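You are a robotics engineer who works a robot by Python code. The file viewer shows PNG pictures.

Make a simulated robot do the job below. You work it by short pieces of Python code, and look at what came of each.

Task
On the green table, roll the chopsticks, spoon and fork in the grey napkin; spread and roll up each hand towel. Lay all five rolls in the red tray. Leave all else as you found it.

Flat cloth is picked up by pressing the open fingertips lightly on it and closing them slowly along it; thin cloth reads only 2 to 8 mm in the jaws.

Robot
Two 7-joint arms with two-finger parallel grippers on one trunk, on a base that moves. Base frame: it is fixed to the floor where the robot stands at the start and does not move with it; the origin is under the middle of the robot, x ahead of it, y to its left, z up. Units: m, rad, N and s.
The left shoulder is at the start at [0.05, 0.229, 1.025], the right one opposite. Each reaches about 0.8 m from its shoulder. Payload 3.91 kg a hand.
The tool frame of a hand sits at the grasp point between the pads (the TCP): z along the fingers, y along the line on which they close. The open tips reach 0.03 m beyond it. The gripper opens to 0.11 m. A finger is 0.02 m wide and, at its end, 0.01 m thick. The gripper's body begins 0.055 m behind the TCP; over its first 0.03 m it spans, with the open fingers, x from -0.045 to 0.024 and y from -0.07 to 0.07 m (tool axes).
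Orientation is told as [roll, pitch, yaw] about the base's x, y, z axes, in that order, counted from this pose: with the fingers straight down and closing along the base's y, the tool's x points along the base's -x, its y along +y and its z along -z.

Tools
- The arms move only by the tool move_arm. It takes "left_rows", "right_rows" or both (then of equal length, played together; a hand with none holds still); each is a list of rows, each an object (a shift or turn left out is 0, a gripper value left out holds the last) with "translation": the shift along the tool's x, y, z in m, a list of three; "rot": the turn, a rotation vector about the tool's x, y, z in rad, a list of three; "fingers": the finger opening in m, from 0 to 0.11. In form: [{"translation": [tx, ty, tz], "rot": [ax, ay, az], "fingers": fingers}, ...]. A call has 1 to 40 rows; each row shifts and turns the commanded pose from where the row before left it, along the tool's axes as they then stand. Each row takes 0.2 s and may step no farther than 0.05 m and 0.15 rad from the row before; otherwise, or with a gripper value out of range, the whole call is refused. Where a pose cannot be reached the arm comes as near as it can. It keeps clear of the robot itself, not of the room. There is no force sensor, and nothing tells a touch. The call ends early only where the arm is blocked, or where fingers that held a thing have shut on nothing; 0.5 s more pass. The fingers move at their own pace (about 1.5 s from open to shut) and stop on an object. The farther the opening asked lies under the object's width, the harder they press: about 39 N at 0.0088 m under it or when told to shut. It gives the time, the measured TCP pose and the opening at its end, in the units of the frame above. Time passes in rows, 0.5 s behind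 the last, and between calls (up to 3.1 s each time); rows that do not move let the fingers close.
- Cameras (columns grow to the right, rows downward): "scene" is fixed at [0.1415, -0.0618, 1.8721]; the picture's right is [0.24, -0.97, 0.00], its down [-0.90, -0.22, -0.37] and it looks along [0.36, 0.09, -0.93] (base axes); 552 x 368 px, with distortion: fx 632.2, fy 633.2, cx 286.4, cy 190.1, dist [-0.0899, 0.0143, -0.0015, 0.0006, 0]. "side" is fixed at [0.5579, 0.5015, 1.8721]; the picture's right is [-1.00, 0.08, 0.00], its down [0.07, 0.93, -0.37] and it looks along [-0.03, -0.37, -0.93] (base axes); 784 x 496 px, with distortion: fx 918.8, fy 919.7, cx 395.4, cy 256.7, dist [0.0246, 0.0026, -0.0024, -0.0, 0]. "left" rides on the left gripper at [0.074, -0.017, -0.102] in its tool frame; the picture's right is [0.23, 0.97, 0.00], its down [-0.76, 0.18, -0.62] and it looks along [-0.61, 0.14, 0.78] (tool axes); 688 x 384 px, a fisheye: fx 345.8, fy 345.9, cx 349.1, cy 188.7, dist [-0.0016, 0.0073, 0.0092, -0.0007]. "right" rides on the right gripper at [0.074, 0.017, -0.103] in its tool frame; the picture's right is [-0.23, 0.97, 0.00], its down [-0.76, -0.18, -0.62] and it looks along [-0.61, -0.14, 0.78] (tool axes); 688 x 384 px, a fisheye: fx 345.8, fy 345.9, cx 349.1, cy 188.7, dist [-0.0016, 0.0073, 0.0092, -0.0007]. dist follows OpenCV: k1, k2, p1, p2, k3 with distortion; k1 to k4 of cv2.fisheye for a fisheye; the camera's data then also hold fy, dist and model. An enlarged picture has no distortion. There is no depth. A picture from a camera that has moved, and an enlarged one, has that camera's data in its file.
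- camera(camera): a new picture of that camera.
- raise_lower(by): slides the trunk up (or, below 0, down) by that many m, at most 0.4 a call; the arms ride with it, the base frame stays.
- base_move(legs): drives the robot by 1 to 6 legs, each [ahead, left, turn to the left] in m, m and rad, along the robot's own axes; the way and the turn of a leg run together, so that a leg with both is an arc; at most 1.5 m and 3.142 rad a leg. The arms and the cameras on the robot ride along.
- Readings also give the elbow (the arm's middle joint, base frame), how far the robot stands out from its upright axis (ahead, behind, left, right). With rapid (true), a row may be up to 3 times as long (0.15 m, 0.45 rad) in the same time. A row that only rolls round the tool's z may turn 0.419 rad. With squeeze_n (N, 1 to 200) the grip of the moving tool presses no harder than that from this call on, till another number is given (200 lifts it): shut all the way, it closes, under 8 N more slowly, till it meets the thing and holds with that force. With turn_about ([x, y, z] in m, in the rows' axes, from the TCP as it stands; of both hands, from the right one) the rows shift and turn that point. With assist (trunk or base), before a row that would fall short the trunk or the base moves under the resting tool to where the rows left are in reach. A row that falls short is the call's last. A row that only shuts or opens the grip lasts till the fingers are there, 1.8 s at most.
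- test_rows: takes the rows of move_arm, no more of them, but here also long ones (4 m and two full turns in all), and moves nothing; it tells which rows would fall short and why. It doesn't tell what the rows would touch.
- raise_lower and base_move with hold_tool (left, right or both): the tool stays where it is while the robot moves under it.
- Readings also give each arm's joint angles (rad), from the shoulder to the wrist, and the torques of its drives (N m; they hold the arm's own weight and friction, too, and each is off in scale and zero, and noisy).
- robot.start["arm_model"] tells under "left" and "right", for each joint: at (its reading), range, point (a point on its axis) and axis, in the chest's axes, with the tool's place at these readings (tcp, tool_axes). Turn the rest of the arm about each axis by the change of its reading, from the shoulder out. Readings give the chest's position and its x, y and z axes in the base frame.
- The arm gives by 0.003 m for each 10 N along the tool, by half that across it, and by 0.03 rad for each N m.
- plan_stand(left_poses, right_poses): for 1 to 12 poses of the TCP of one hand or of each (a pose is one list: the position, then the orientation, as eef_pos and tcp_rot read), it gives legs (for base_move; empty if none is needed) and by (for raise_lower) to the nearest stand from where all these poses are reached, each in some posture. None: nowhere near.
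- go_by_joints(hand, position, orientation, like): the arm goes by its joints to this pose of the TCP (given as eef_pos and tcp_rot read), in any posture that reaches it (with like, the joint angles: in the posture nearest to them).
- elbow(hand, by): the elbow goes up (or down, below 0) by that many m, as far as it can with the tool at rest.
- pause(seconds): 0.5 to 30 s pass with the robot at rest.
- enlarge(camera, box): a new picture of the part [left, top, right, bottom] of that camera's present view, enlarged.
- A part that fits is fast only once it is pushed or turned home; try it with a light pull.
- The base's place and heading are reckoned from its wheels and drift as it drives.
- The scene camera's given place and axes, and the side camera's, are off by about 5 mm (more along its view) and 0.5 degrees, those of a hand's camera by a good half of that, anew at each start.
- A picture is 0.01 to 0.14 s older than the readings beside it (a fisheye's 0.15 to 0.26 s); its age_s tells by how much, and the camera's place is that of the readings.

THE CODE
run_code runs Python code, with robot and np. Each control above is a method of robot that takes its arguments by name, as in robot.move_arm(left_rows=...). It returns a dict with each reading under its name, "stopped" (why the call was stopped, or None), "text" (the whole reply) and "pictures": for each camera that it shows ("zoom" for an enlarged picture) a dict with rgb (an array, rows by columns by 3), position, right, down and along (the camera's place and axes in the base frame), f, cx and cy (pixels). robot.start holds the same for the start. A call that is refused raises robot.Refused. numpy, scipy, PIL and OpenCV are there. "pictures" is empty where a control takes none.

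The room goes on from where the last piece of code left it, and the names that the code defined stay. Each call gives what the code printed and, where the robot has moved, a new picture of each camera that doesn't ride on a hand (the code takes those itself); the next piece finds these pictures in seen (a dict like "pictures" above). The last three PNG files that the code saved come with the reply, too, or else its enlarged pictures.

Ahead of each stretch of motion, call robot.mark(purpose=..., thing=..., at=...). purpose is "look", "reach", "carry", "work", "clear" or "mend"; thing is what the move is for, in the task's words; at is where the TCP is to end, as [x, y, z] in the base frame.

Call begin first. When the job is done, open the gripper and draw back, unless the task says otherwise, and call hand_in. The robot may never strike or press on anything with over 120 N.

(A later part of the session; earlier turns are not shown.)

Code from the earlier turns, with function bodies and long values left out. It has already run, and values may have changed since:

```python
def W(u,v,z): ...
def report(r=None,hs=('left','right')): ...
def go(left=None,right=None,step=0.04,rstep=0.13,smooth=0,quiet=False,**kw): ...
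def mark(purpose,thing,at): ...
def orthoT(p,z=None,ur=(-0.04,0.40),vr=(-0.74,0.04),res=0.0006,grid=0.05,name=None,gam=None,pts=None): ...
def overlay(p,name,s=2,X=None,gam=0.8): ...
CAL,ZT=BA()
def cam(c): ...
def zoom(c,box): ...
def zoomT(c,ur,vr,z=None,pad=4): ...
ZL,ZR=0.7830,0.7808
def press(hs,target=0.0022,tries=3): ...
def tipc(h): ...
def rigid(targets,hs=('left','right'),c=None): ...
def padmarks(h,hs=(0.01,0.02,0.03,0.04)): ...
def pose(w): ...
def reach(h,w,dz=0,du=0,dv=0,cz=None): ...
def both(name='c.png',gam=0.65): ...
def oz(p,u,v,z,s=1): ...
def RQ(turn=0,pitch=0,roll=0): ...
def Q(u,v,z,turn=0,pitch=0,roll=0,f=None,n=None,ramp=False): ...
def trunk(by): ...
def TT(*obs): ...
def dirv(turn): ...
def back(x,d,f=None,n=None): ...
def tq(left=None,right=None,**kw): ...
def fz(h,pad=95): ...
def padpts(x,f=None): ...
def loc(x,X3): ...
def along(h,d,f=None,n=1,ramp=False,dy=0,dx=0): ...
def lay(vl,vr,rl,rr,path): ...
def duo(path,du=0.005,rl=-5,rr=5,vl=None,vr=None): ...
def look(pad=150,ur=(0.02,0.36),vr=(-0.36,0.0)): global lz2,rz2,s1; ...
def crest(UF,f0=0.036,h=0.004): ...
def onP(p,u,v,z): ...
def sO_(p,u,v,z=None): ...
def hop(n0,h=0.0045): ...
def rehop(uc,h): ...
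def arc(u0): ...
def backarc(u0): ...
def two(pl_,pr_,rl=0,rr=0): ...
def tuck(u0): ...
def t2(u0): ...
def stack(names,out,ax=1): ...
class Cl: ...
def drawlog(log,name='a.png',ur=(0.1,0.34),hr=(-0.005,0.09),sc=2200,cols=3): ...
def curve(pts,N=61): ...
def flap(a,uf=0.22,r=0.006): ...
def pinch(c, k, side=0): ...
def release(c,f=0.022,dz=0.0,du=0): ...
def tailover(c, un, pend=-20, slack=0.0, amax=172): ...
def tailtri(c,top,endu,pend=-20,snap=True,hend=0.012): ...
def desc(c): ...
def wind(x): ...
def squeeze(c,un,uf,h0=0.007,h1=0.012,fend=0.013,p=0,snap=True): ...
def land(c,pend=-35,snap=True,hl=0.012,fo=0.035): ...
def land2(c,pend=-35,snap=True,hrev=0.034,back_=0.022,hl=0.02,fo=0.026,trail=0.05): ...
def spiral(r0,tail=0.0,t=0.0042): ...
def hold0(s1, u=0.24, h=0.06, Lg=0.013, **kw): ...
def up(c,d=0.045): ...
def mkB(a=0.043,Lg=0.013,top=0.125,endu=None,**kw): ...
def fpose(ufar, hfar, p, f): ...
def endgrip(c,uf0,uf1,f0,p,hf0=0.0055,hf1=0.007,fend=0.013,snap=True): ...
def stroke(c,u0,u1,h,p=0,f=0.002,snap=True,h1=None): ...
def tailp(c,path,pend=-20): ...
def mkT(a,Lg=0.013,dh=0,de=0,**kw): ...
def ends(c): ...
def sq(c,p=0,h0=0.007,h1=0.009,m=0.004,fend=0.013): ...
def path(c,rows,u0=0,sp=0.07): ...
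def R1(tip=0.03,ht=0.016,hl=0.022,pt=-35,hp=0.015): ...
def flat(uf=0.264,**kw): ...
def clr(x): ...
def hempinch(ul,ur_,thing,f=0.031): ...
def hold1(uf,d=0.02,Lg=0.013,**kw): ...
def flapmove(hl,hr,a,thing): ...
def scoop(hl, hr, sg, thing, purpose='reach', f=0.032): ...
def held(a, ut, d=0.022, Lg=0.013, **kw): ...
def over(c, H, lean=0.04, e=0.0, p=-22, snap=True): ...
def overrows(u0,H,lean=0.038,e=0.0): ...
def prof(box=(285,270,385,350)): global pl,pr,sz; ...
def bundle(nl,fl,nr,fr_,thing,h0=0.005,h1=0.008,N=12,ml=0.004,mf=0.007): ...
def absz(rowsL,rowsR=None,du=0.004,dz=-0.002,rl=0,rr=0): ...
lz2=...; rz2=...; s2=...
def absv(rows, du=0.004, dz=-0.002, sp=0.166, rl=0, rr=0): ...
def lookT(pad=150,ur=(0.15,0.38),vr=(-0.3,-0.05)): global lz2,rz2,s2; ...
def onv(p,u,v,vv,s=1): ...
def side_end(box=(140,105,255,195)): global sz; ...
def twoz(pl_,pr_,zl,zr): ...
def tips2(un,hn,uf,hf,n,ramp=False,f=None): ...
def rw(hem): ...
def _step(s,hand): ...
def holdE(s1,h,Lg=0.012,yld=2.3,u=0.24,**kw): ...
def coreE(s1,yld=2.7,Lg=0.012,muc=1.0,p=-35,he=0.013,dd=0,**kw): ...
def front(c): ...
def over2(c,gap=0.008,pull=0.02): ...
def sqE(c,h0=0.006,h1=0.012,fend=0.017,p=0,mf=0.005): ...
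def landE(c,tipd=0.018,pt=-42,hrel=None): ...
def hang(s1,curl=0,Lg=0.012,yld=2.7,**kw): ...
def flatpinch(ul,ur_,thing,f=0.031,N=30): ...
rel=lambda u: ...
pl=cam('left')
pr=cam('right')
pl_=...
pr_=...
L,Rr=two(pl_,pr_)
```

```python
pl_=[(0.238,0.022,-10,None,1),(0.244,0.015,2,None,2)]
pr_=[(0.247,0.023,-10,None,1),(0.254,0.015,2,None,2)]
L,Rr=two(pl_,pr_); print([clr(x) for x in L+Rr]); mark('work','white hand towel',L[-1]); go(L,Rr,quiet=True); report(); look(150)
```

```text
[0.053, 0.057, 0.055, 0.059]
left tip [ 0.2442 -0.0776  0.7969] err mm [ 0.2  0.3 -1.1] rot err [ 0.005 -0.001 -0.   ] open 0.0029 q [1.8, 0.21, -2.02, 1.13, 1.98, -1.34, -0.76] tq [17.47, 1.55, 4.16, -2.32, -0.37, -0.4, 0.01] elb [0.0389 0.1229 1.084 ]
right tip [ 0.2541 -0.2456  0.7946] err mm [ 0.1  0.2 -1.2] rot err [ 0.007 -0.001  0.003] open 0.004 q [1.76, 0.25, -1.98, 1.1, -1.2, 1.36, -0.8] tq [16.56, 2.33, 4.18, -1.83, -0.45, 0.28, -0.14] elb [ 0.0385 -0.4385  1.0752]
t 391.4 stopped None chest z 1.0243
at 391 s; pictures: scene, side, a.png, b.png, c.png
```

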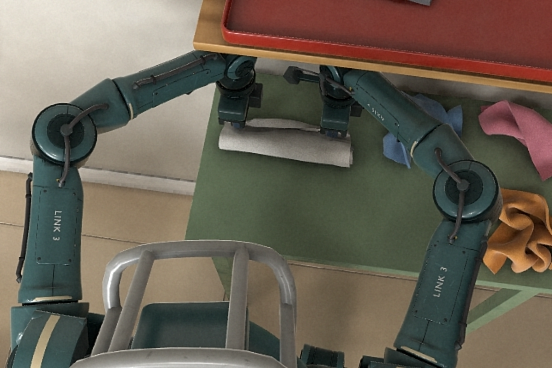

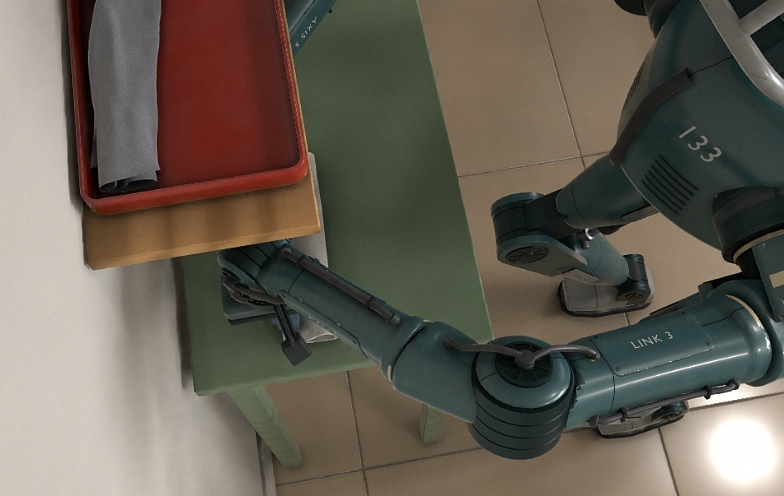

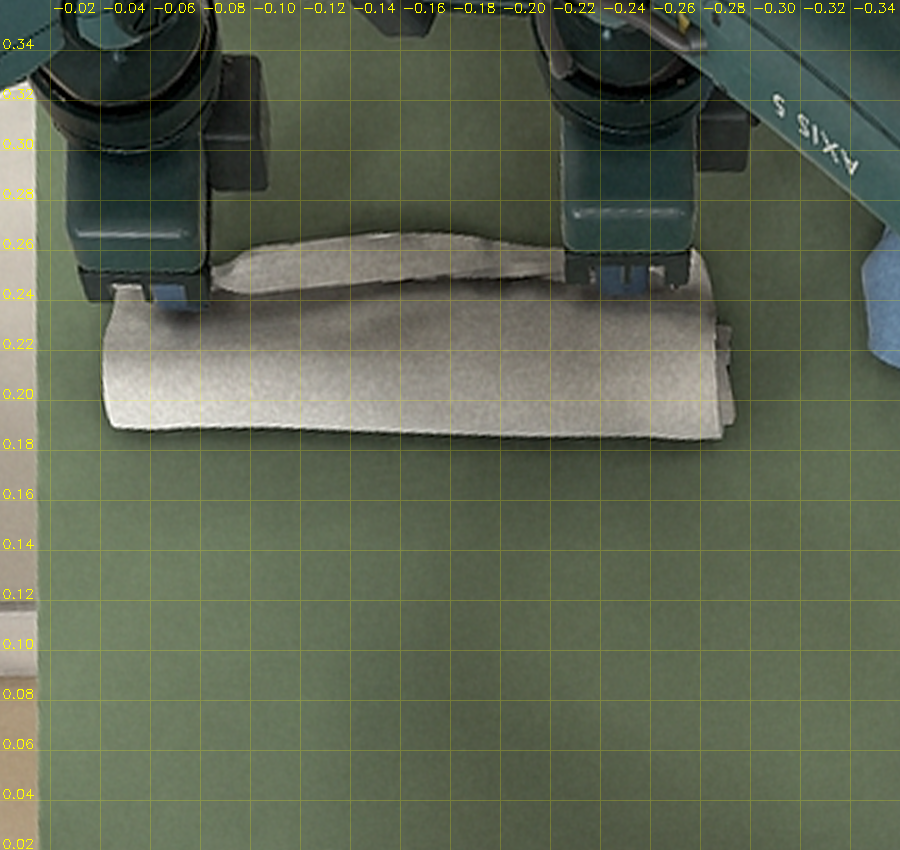

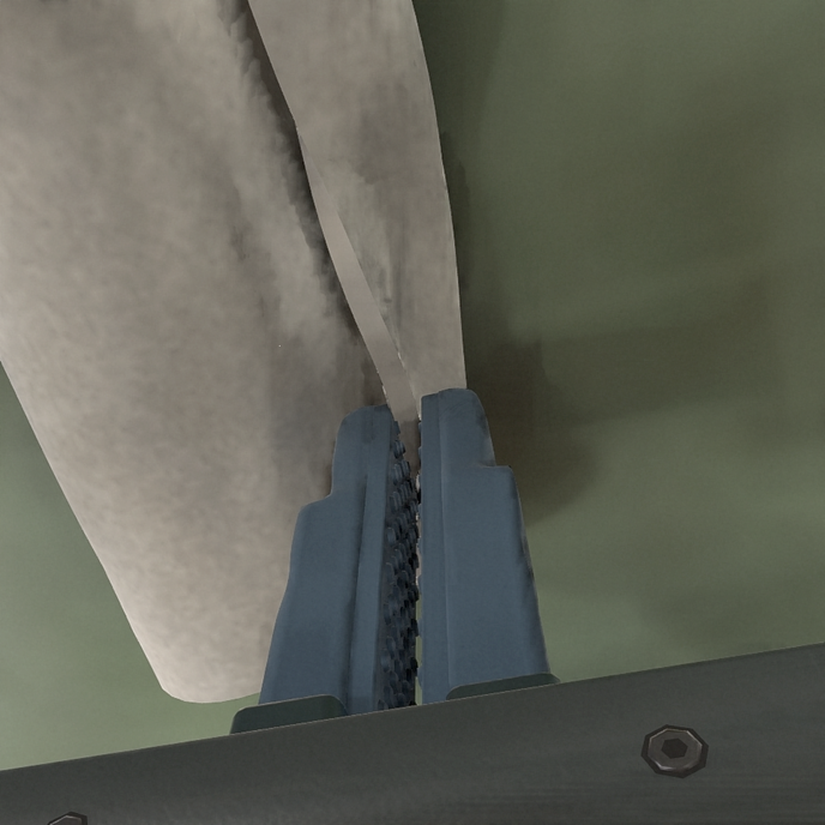

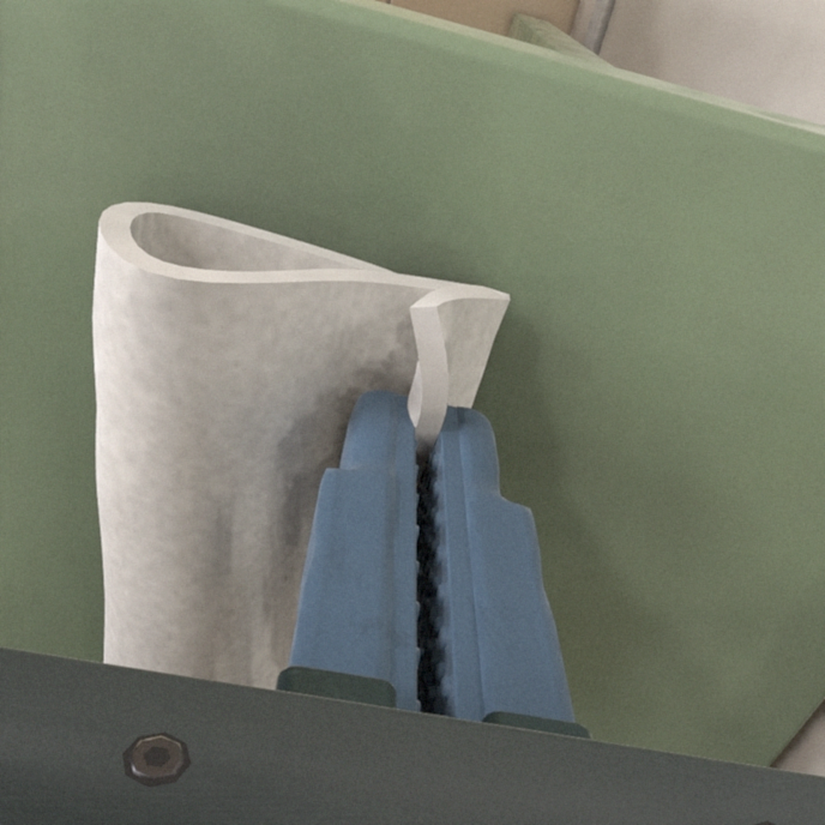

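```python
rel=lambda u:[(u+0.004,0.013,0,0.014,2),(u+0.022,0.011,-3,0.016,2),(u+0.038,0.012,-7,0.018,1),(u+0.036,0.04,-9,0.03,1),(0.235,0.055,-6,0.05,2)]
L,Rr=two(rel(0.244),rel(0.254)); print([clr(x) for x in L+Rr]); r=tq(L,Rr); print(r['text'][:200])
if 'every row' in r['text']:
    mark('clear','white hand towel',L[-1]); go(L,Rr,quiet=True,squeeze_n=200); report()
    pl,pr=both('b.png',0.8)
    s1=zoomT('scene',(0.12,0.36),(-0.36,0.0)); orthoT(s1,ZT+0.01,(0.12,0.36),(-0.36,0.0),0.0004,0.02,name='c.png',gam=0.9)
    sz=zoom('side',(260,280,380,360)); overlay(sz,'a.png',1.2)
```

```text
[0.059, 0.061, 0.062, 0.035, 0.018, 0.061, 0.064, 0.064, 0.037, 0.02]
8 every row is in reach
every row is in reach
left tip [ 0.2357 -0.0766  0.8374] err mm [ 0.6  1.2 -0.6] rot err [ 0.007 -0.003  0.001] open 0.0496 q [1.92, 0.29, -2.02, 1.36, 1.88, -1.27, -0.6] tq [15.83, 0.86, 5.88, -2.84, -0.08, -0.1, -0.06] elb [0.0243 0.1484 1.1211]
right tip [ 0.2355 -0.2467  0.8346] err mm [ 0.3 -0.6 -1.2] rot err [-0.001 -0.008  0.001] open 0.0498 q [1.92, 0.35, -2.02, 1.4, -1.28, 1.26, -0.62] tq [14.79, 0.08, 5.52, -1.95, -0.03, -0.02, -0.27] elb [ 0.0206 -0.47    1.1181]
t 393.5 stopped None chest z 1.0255
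at 393 s; pictures: scene, side, b.png, c.png, a.png
```

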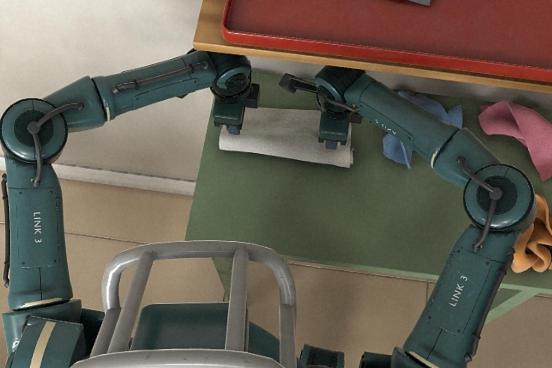

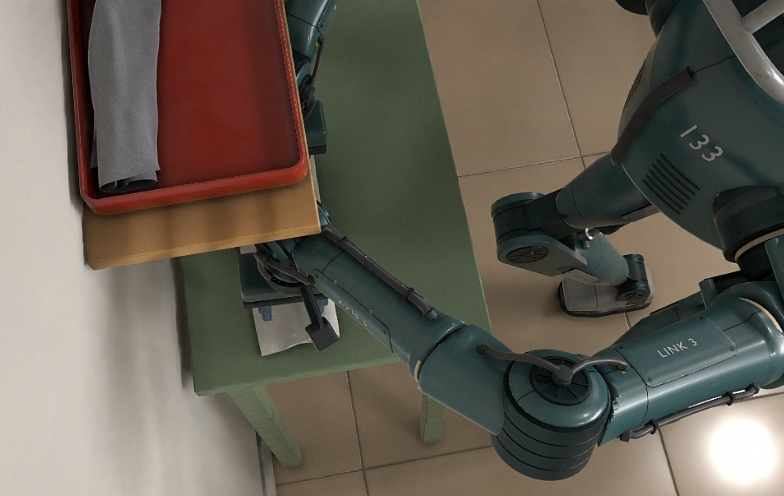

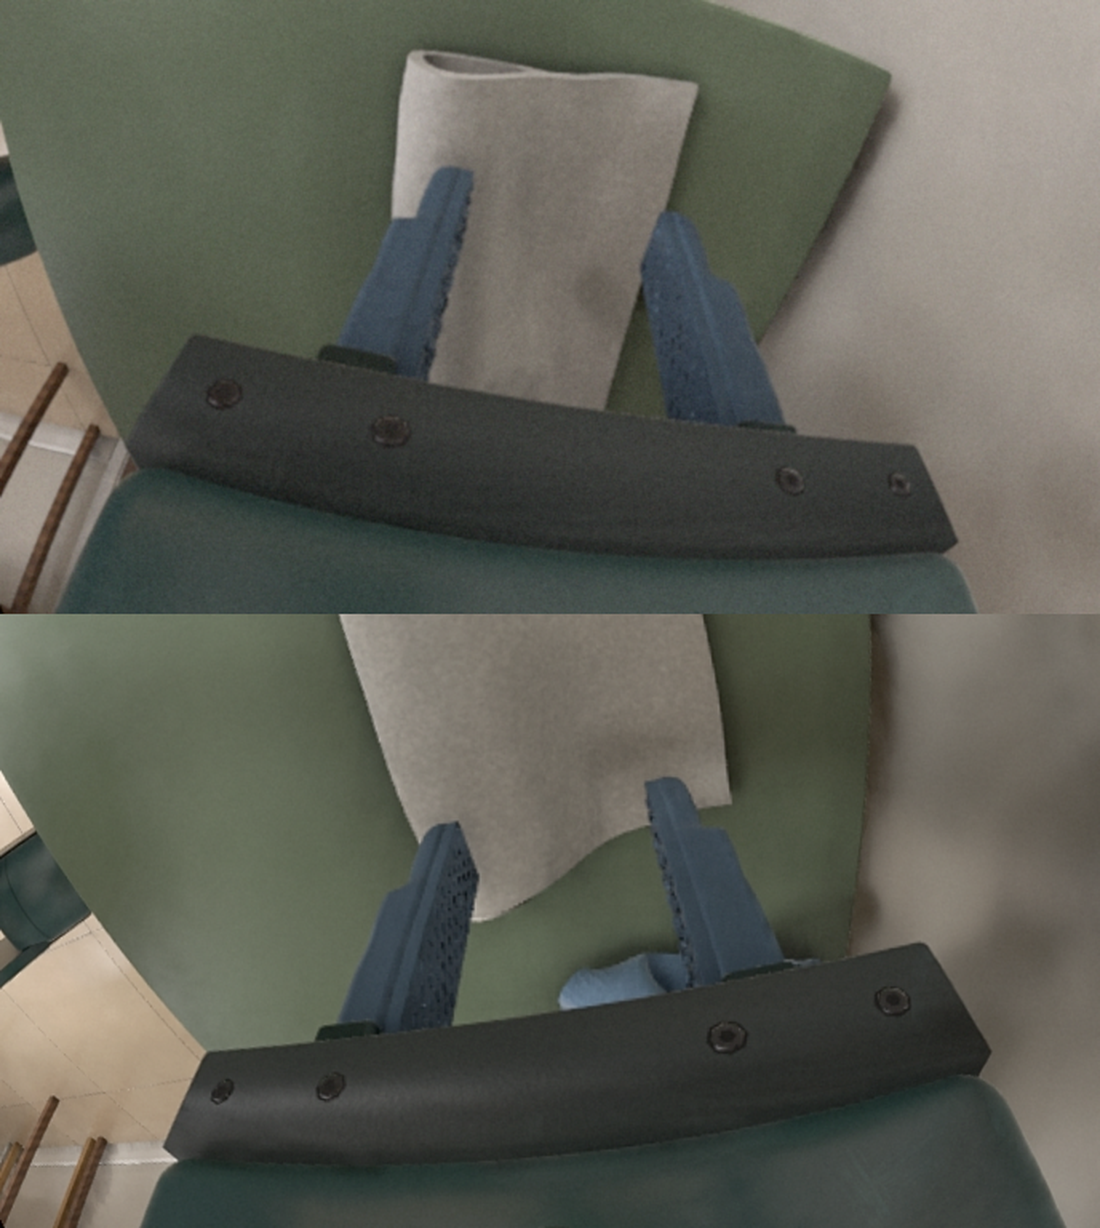

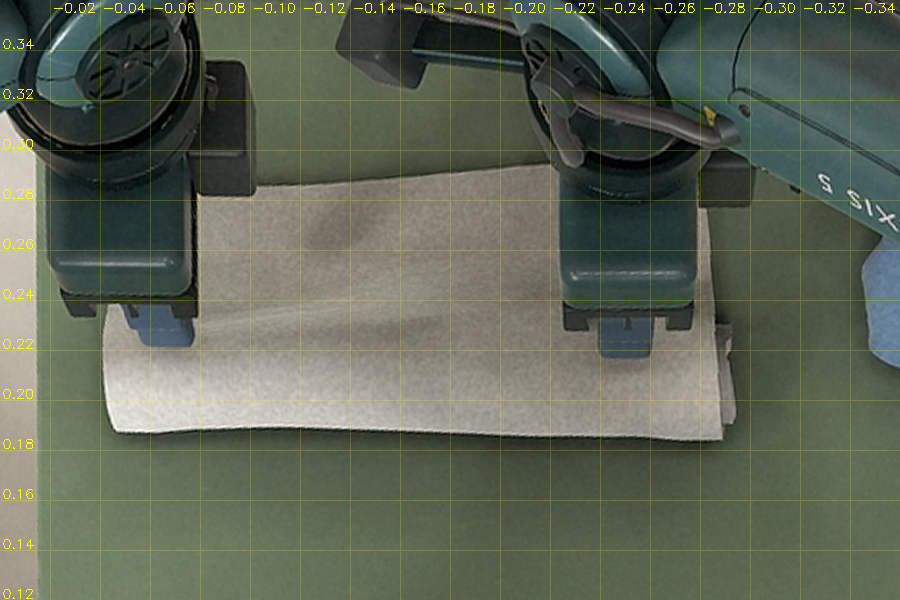

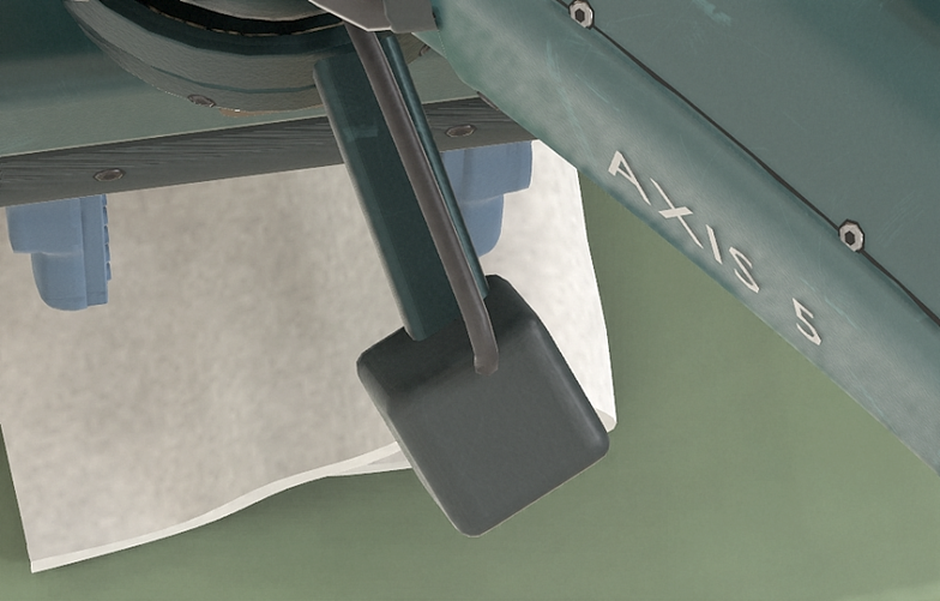

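```python
print(oz(pl,412,58,ZL+0.008,1.6),oz(pl,530,72,ZL+0.008,1.6),oz(pl,395,200,ZL+0.011,1.6),oz(pl,665,215,ZL+0.003,1.6))
print(oz(pr,345,625-614,ZR+0.011,1.6),oz(pr,410,835-614,ZR+0.011,1.6),oz(pr,728,795-614,ZR+0.003,1.6),oz(pr,620,835-614,ZR+0.004,1.6))
def bundle2(nl,fl,nr,fr_,thing,h0=0.005,h1=0.013,N=12,ml=0.004,mf=0.007):
    def rows(n_,f_,dh):
        c=(n_-ml+f_+mf)/2; f=f_+mf-n_+ml
        return [(c,0.028,0,f,1),(c,h0+dh,0,f,2),(c,h0+dh+0.001,0,f-ml-mf-0.002,2,True),(c,h1+dh,0,0.023,4,True)],[(c,h1+dh+0.001,0,0.0,1)]
    a,a2=rows(nl,fl,0.0004); b,b2=rows(nr,fr_,0)
    L,Rr=two(a,b); mark('reach',thing,L[-1]); go(L,Rr,quiet=True,squeeze_n=200)
    L,Rr=two(a2,b2); go(L,Rr,squeeze_n=N)
```

```text
[ 0.1866 -0.0512  0.791 ] [ 0.2245 -0.0501  0.791 ] [ 0.1863 -0.102   0.794 ] [ 0.2883 -0.0965  0.786 ]
[ 0.1892 -0.1794  0.7918] [ 0.1834 -0.2571  0.7918] [ 0.3036 -0.2787  0.7838] [ 0.258  -0.2843  0.7848]
at 393 s; pictures: none, as the robot has not moved
```

```python
VL,VR=-0.081,-0.248
bundle2(0.186,0.230,0.184,0.234,'white hand towel'); look(150)
```

```text
left tip [ 0.2102 -0.0797  0.7965] err mm [ 0.8  1.2 -0.9] rot err [0.002 0.002 0.001] open 0.0182 q [1.85, 0.28, -2.04, 1.37, 1.93, -1.27, -0.61] tq [16.15, 0.58, 5.74, -2.25, -0.07, -0.17, -0.03] elb [0.031  0.1457 1.0999]
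right tip [ 0.211  -0.2479  0.7936] err mm [ 0.5  0.1 -1.2] rot err [-0.     0.002  0.005] open 0.0156 q [1.84, 0.35, -2.02, 1.4, -1.25, 1.28, -0.63] tq [14.64, 0.85, 5.45, -1.51, -0.03, 0.14, -0.28] elb [ 0.0265 -0.4704  1.0952]
t 401.9 stopped None chest z 1.025
at 402 s; pictures: scene, side, a.png, b.png, c.png
```

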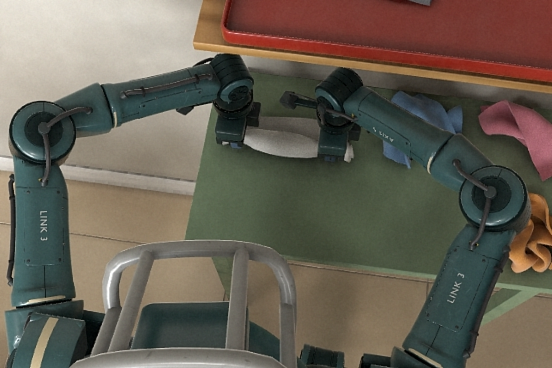

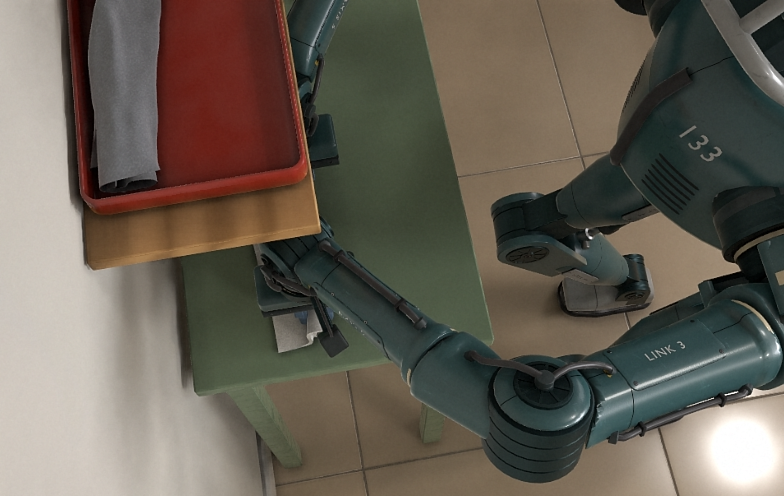

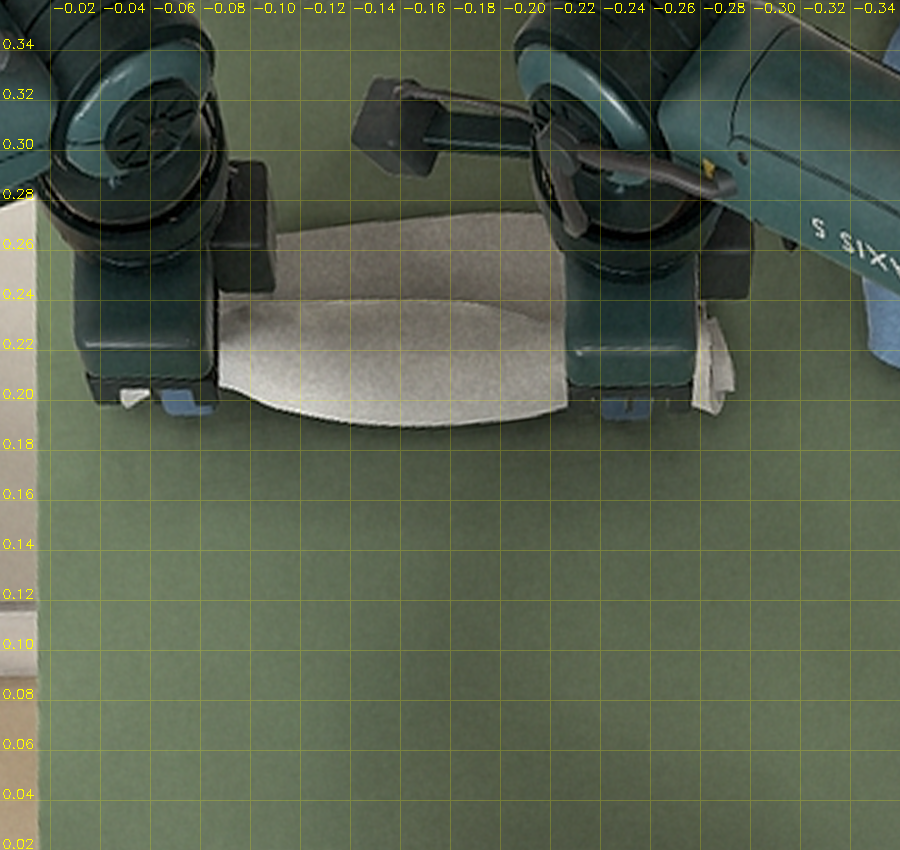

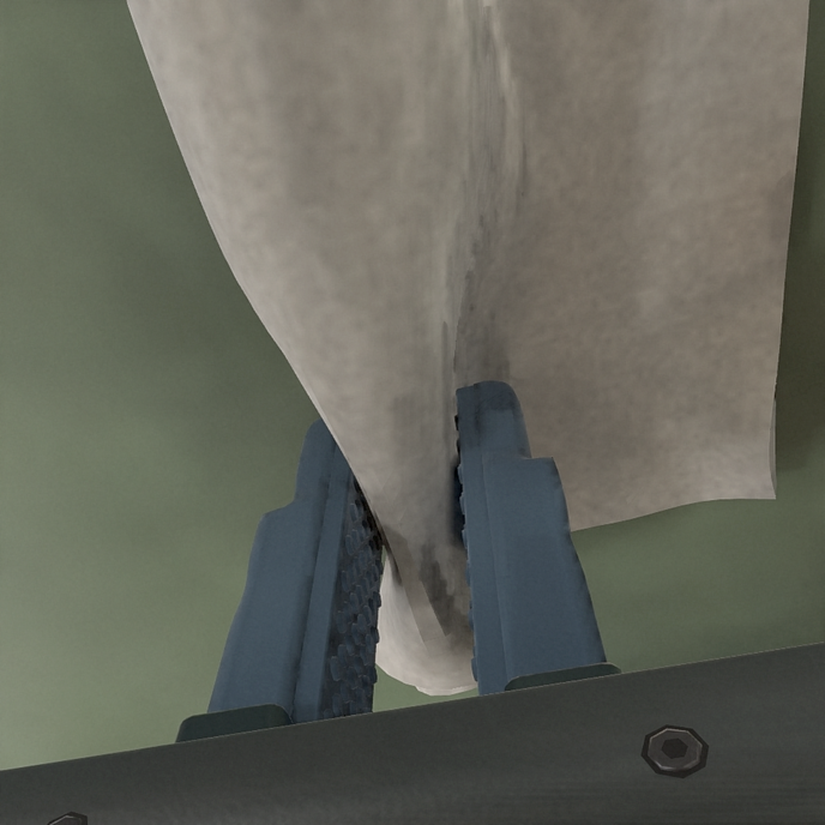

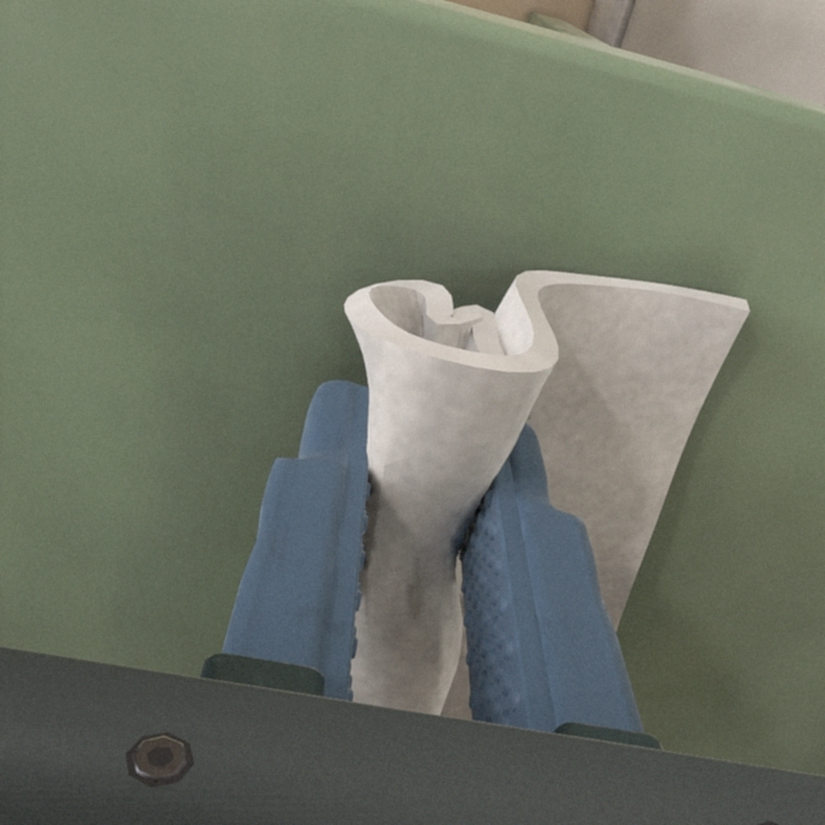

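```python
rows=[(0.20,-0.083,0.82,-3,None,1),(0.16,-0.09,0.865,-10,None,2),(0.105,-0.105,0.945,-18,None,3),(0.088,-0.125,1.06,-25,None,3),(0.098,-0.143,1.17,-25,None,3),(0.128,-0.150,1.24,-25,None,3)]
L,Rr=absv(rows,du=0.002,sp=0.167); print([clr(x) for x in L]); r=tq(L,Rr); print(r['text'][:200])
if 'every row' in r['text']:
    mark('carry','white hand towel roll',W(0.272,-0.150,1.19)); go(L,Rr,quiet=True); report(); lookT(170,ur=(0.08,0.38),vr=(-0.4,-0.08))
```

```text
[0.035, 0.03, 0.104, 0.146, 0.136, 0.106]
15 every row is in reach
every row is in reach
left tip [ 0.1281 -0.15    1.2383] err mm [ 0.2 -0.  -1.7] rot err [ 0.003  0.004 -0.001] open 0.0177 q [2.57, 0.06, -1.68, 0.98, 2.09, -1.83, -0.62] tq [10.41, 4.09, 2.97, -3.85, -0.51, 0.25, 0.02] elb [-0.0933  0.0742  1.285 ]
right tip [ 0.1297 -0.3172  1.237 ] err mm [-0.2 -0.2 -1. ] rot err [0.001 0.003 0.004] open 0.0146 q [2.61, 0.5, -1.74, 1.28, -1.09, 1.84, -0.77] tq [9.19, -0.35, 3.4, -2.92, -0.51, -0.47, -0.22] elb [-0.1171 -0.5122  1.267 ]
t 405.4 stopped None chest z 1.025
at 406 s; pictures: scene, side, b.png, c.png, a.png
```

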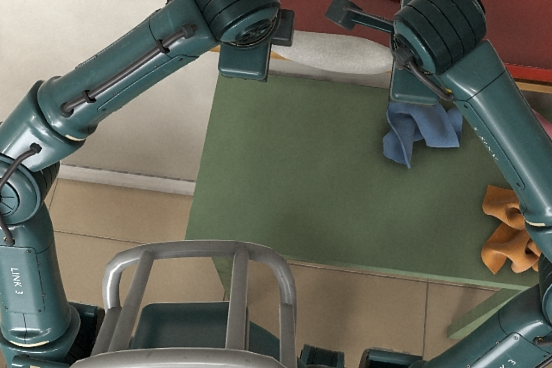

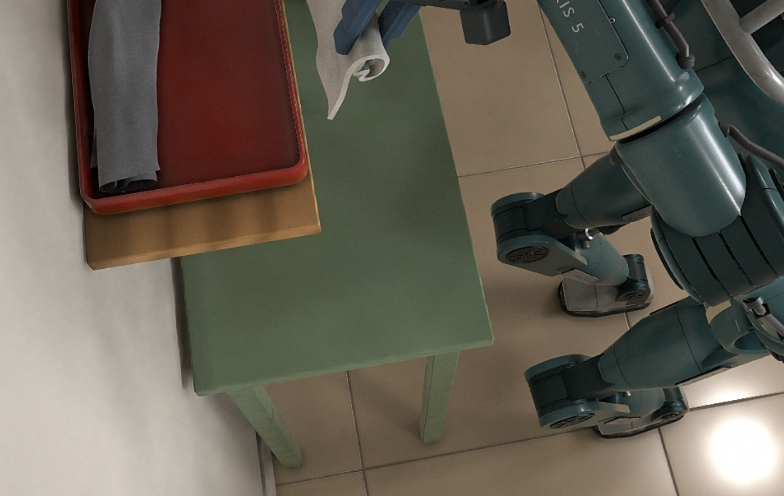

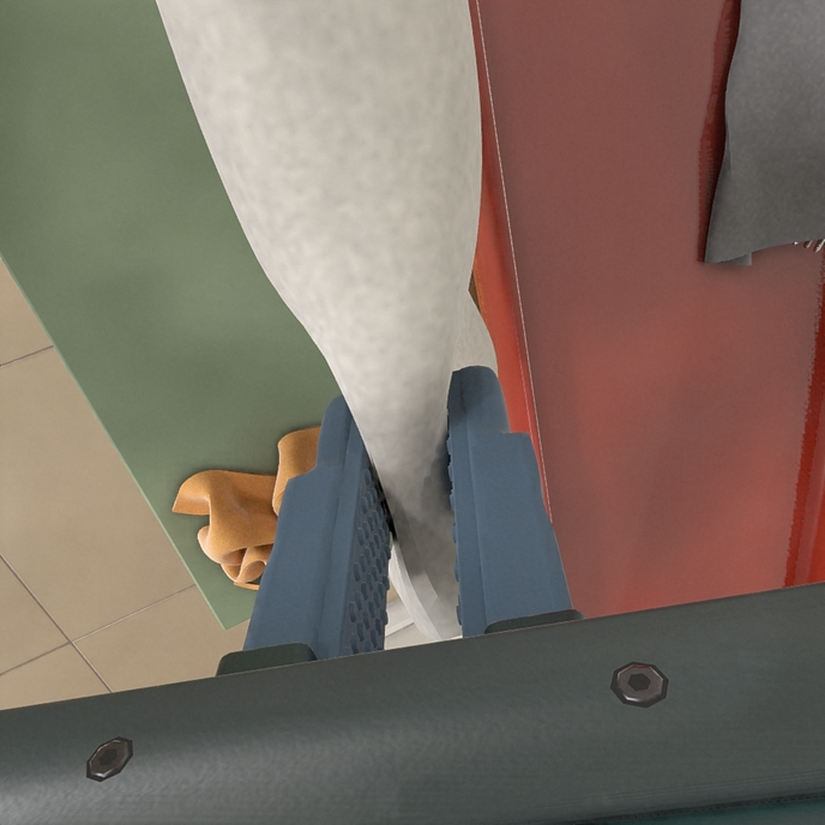

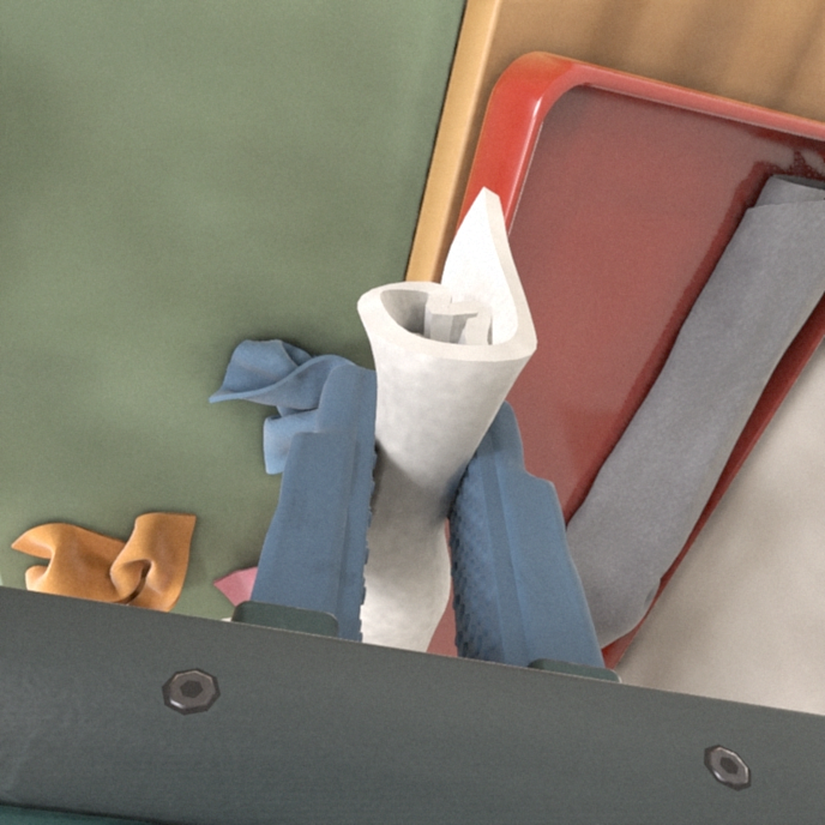

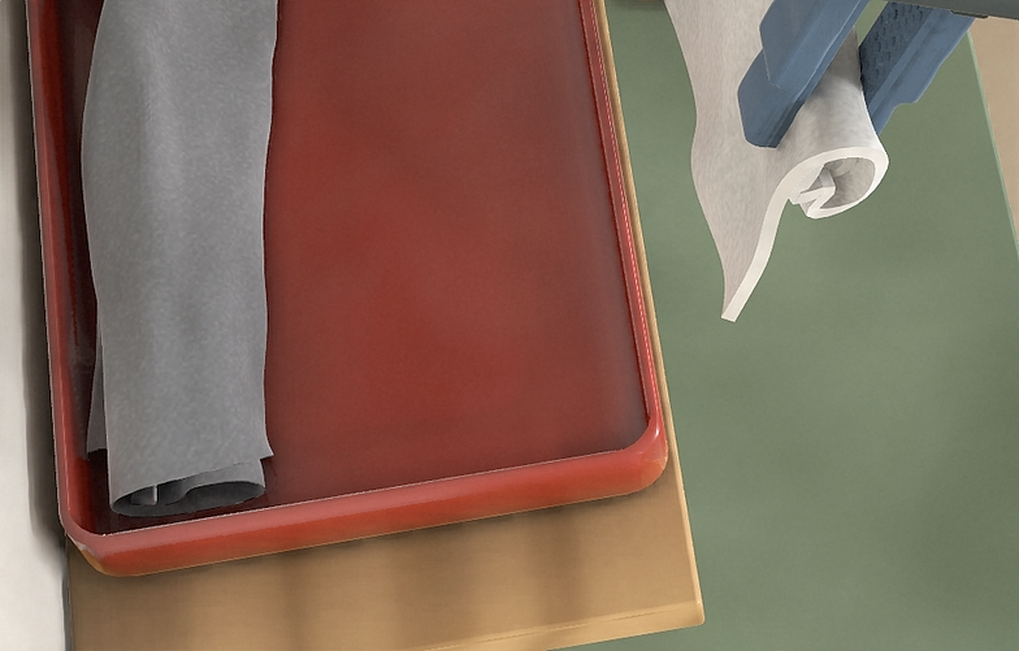

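```python
print('tail end',onv(s2,728,320,-0.112,1.3),'coil bottom',onv(s2,812,218,-0.118,1.3),'coil near',onv(s2,888,160,-0.116,1.3))
print('napkin front',oz(s2,272,455,1.15,1.3),oz(s2,266,300,1.15,1.3),oz(s2,277,30,1.15,1.3))
print('rim',oz(s2,655,400,1.168,1.3),oz(s2,603,20,1.168,1.3))
print('napkin R',oz(rz2,705,262,1.146,1.2),oz(rz2,735,20,1.15,1.2),'L',oz(lz2,748,208,1.147,1.2),oz(lz2,620,440,1.15,1.2))
rows=[(0.152,-0.150,1.225,-27,None,1),(0.19,-0.150,1.205,-28,None,2),(0.235,-0.150,1.182,-29,None,2),(0.262,-0.150,1.169,-30,None,2)]
L,Rr=absv(rows,du=0.003,sp=0.167); r=tq(L,Rr); print(r['text'][:200])
```

```text
tail end [0.1633, 1.188] coil bottom [0.1349, 1.2284] coil near [0.1125, 1.2556]
napkin front [ 0.3119 -0.1107  1.15  ] [ 0.3093 -0.1673  1.15  ] [ 0.2973 -0.2721  1.15  ]
rim [ 0.1895 -0.0995  1.168 ] [ 0.1872 -0.2434  1.168 ]
napkin R [ 0.2941 -0.3581  1.146 ] [ 0.3002 -0.2785  1.15  ] L [ 0.3143 -0.1165  1.147 ] [ 0.3028 -0.2246  1.15  ]
7 every row is in reach
every row is in reach
at 406 s; pictures: scene, side
```

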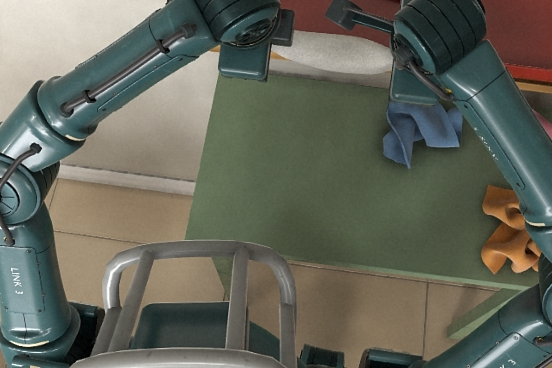

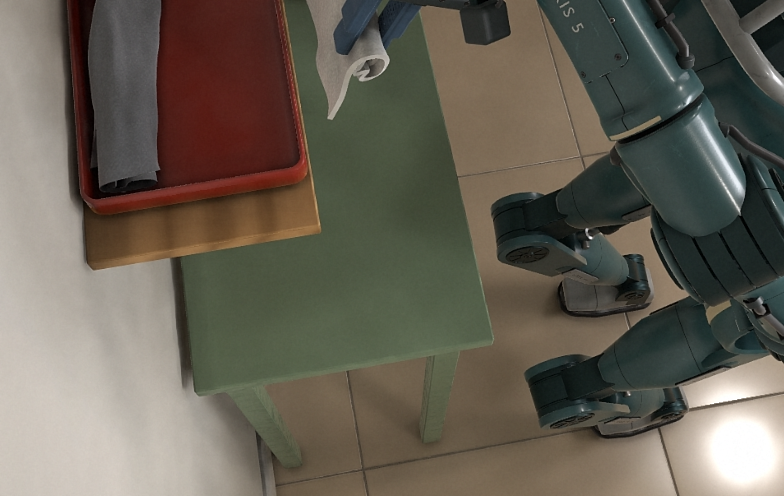

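```python
rows=[(0.134,-0.150,1.208,-26,None,1),(0.165,-0.150,1.198,-27,None,1),(0.198,-0.150,1.194,-28,None,1),(0.232,-0.150,1.178,-29,None,2),(0.258,-0.150,1.166,-30,None,2)]
L,Rr=absv(rows,du=0.001,sp=0.167); r=tq(L,Rr); print(r['text'][:200])
if 'every row' in r['text']:
    mark('carry','white hand towel roll',L[-1]); go(L,Rr,quiet=True); report(); lookT(170,ur=(0.15,0.38),vr=(-0.3,-0.08))
```

```text
7 every row is in reach
every row is in reach
left tip [ 0.2586 -0.1499  1.1648] err mm [ 0.7 -0.1 -1.2] rot err [0.007 0.001 0.001] open 0.0175 q [2.34, -0.01, -1.79, 0.83, 1.9, -1.58, -0.76] tq [13.48, 3.75, 3.33, -3.59, -0.53, 0.34, -0.01] elb [-0.0372  0.0527  1.2382]
right tip [ 0.2589 -0.3166  1.1626] err mm [-0.   0.3 -1.4] rot err [0.001 0.002 0.004] open 0.0146 q [2.38, 0.44, -1.83, 1.17, -1.27, 1.55, -0.88] tq [11.92, -0.69, 4.46, -3.04, -0.52, -0.53, -0.24] elb [-0.0603 -0.4956  1.2309]
t 408.1 stopped None chest z 1.025
at 408 s; pictures: scene, side, b.png, c.png, a.png
```

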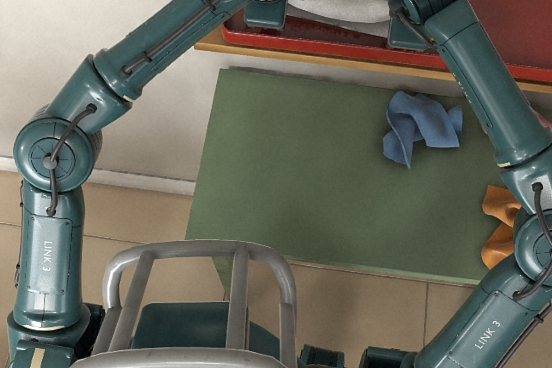

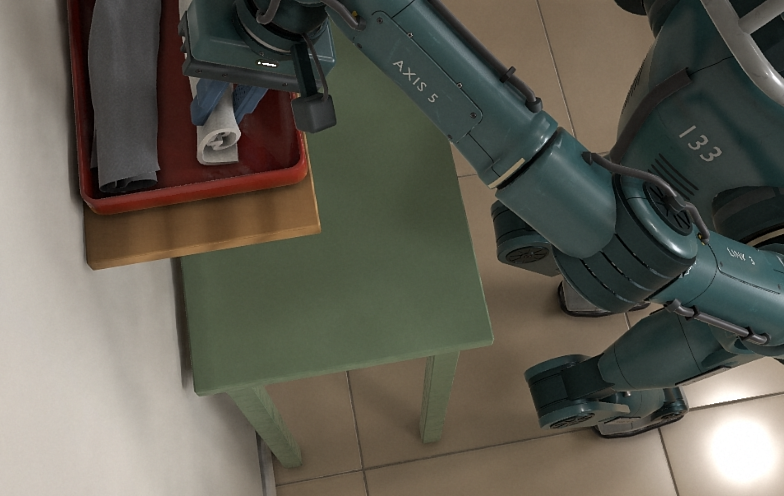

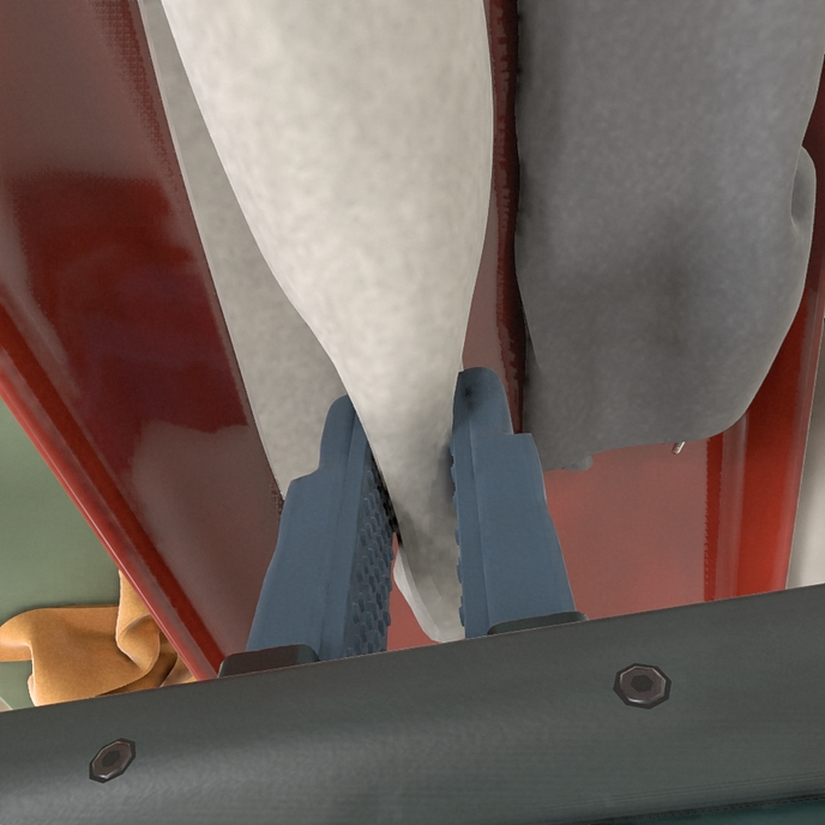

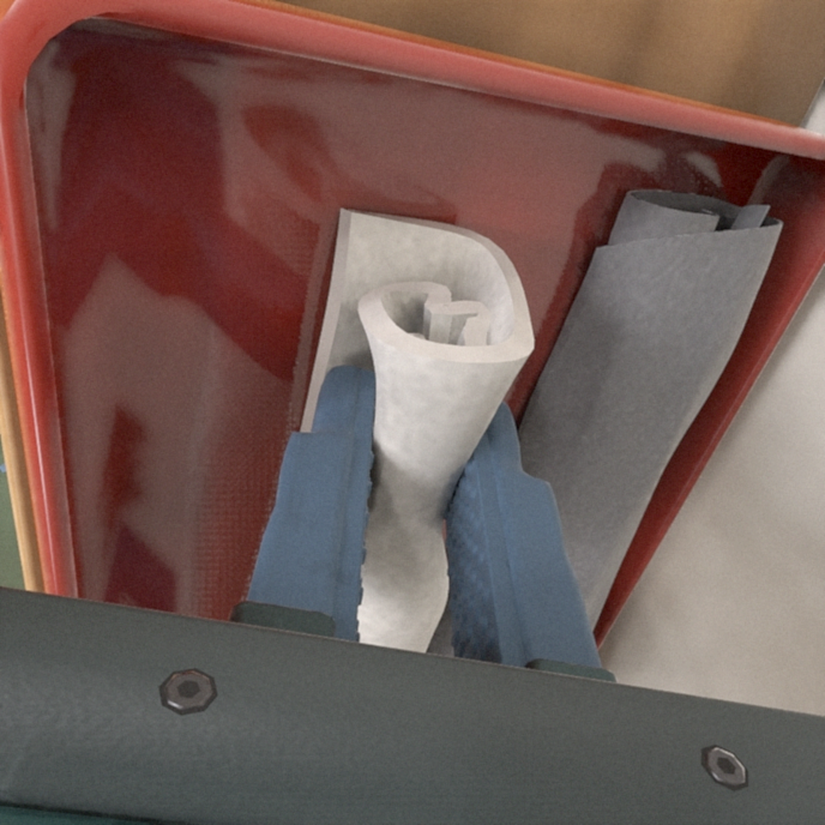

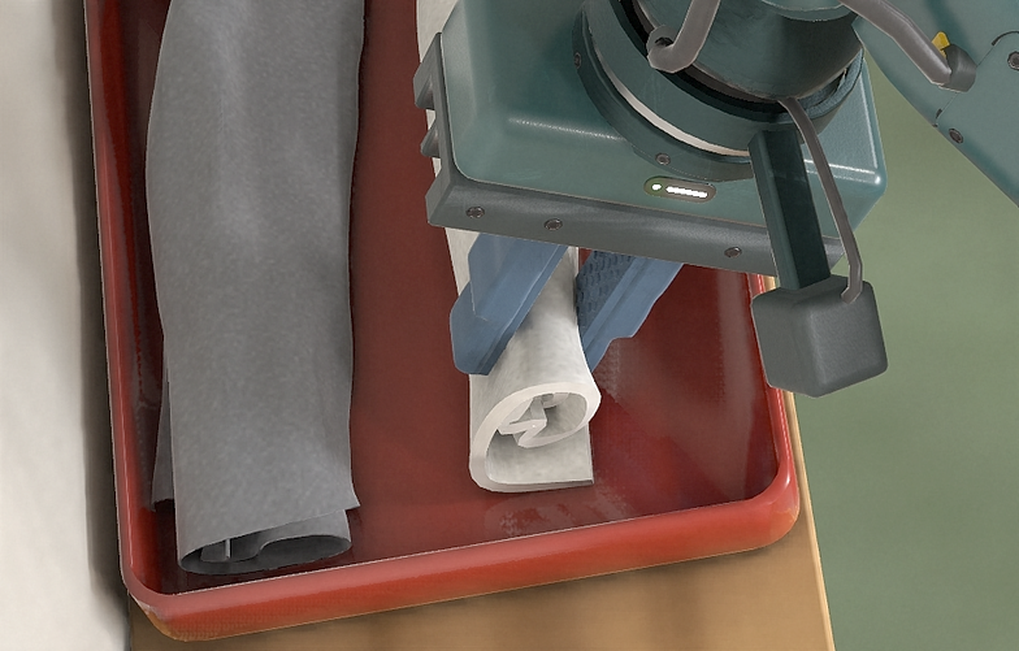

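```python
VL,VR=-0.150,-0.317
a=[(0.272,1.159,-30,None,2),(0.272,1.165,-30,0.040,3,True)]
b=[(0.268,1.159,-30,None,2),(0.268,1.165,-30,0.040,3,True)]
L,Rr=absz(a,b); mark('carry','white hand towel roll',L[0]); go(L,Rr,quiet=True,squeeze_n=200)
a=[(0.262,1.184,-30,0.046,2),(0.238,1.222,-29,0.046,2),(0.19,1.245,-27,0.046,2)]
L,Rr=absz(a,du=-0.003); mark('clear','white hand towel roll',L[-1]); go(L,Rr,quiet=True); report()
pl,pr=both('b.png',0.8); s2=zoomT('side',(0.18,0.38),(-0.36,-0.08),z=1.15); overlay(s2,'a.png',1.3)
```

```text
left tip [ 0.1906 -0.15    1.2436] err mm [ 0.6 -0.1 -1.4] rot err [ 0.003 -0.001 -0.   ] open 0.0464 q [2.48, -0.07, -1.7, 0.66, 1.97, -1.82, -0.82] tq [11.81, 3.89, 2.99, -3.44, -0.26, 0.19, -0.06] elb [-0.0721  0.0341  1.2671]
right tip [ 0.1869 -0.3168  1.2412] err mm [-0.   0.2 -1.8] rot err [-0.     0.    -0.001] open 0.0454 q [2.53, 0.4, -1.75, 1.08, -1.18, 1.8, -0.89] tq [9.94, -0.34, 3.58, -3.05, -0.27, -0.29, -0.33] elb [-0.0915 -0.4856  1.2628]
t 411.0 stopped None chest z 1.0252
at 411 s; pictures: scene, side, b.png, a.png
```

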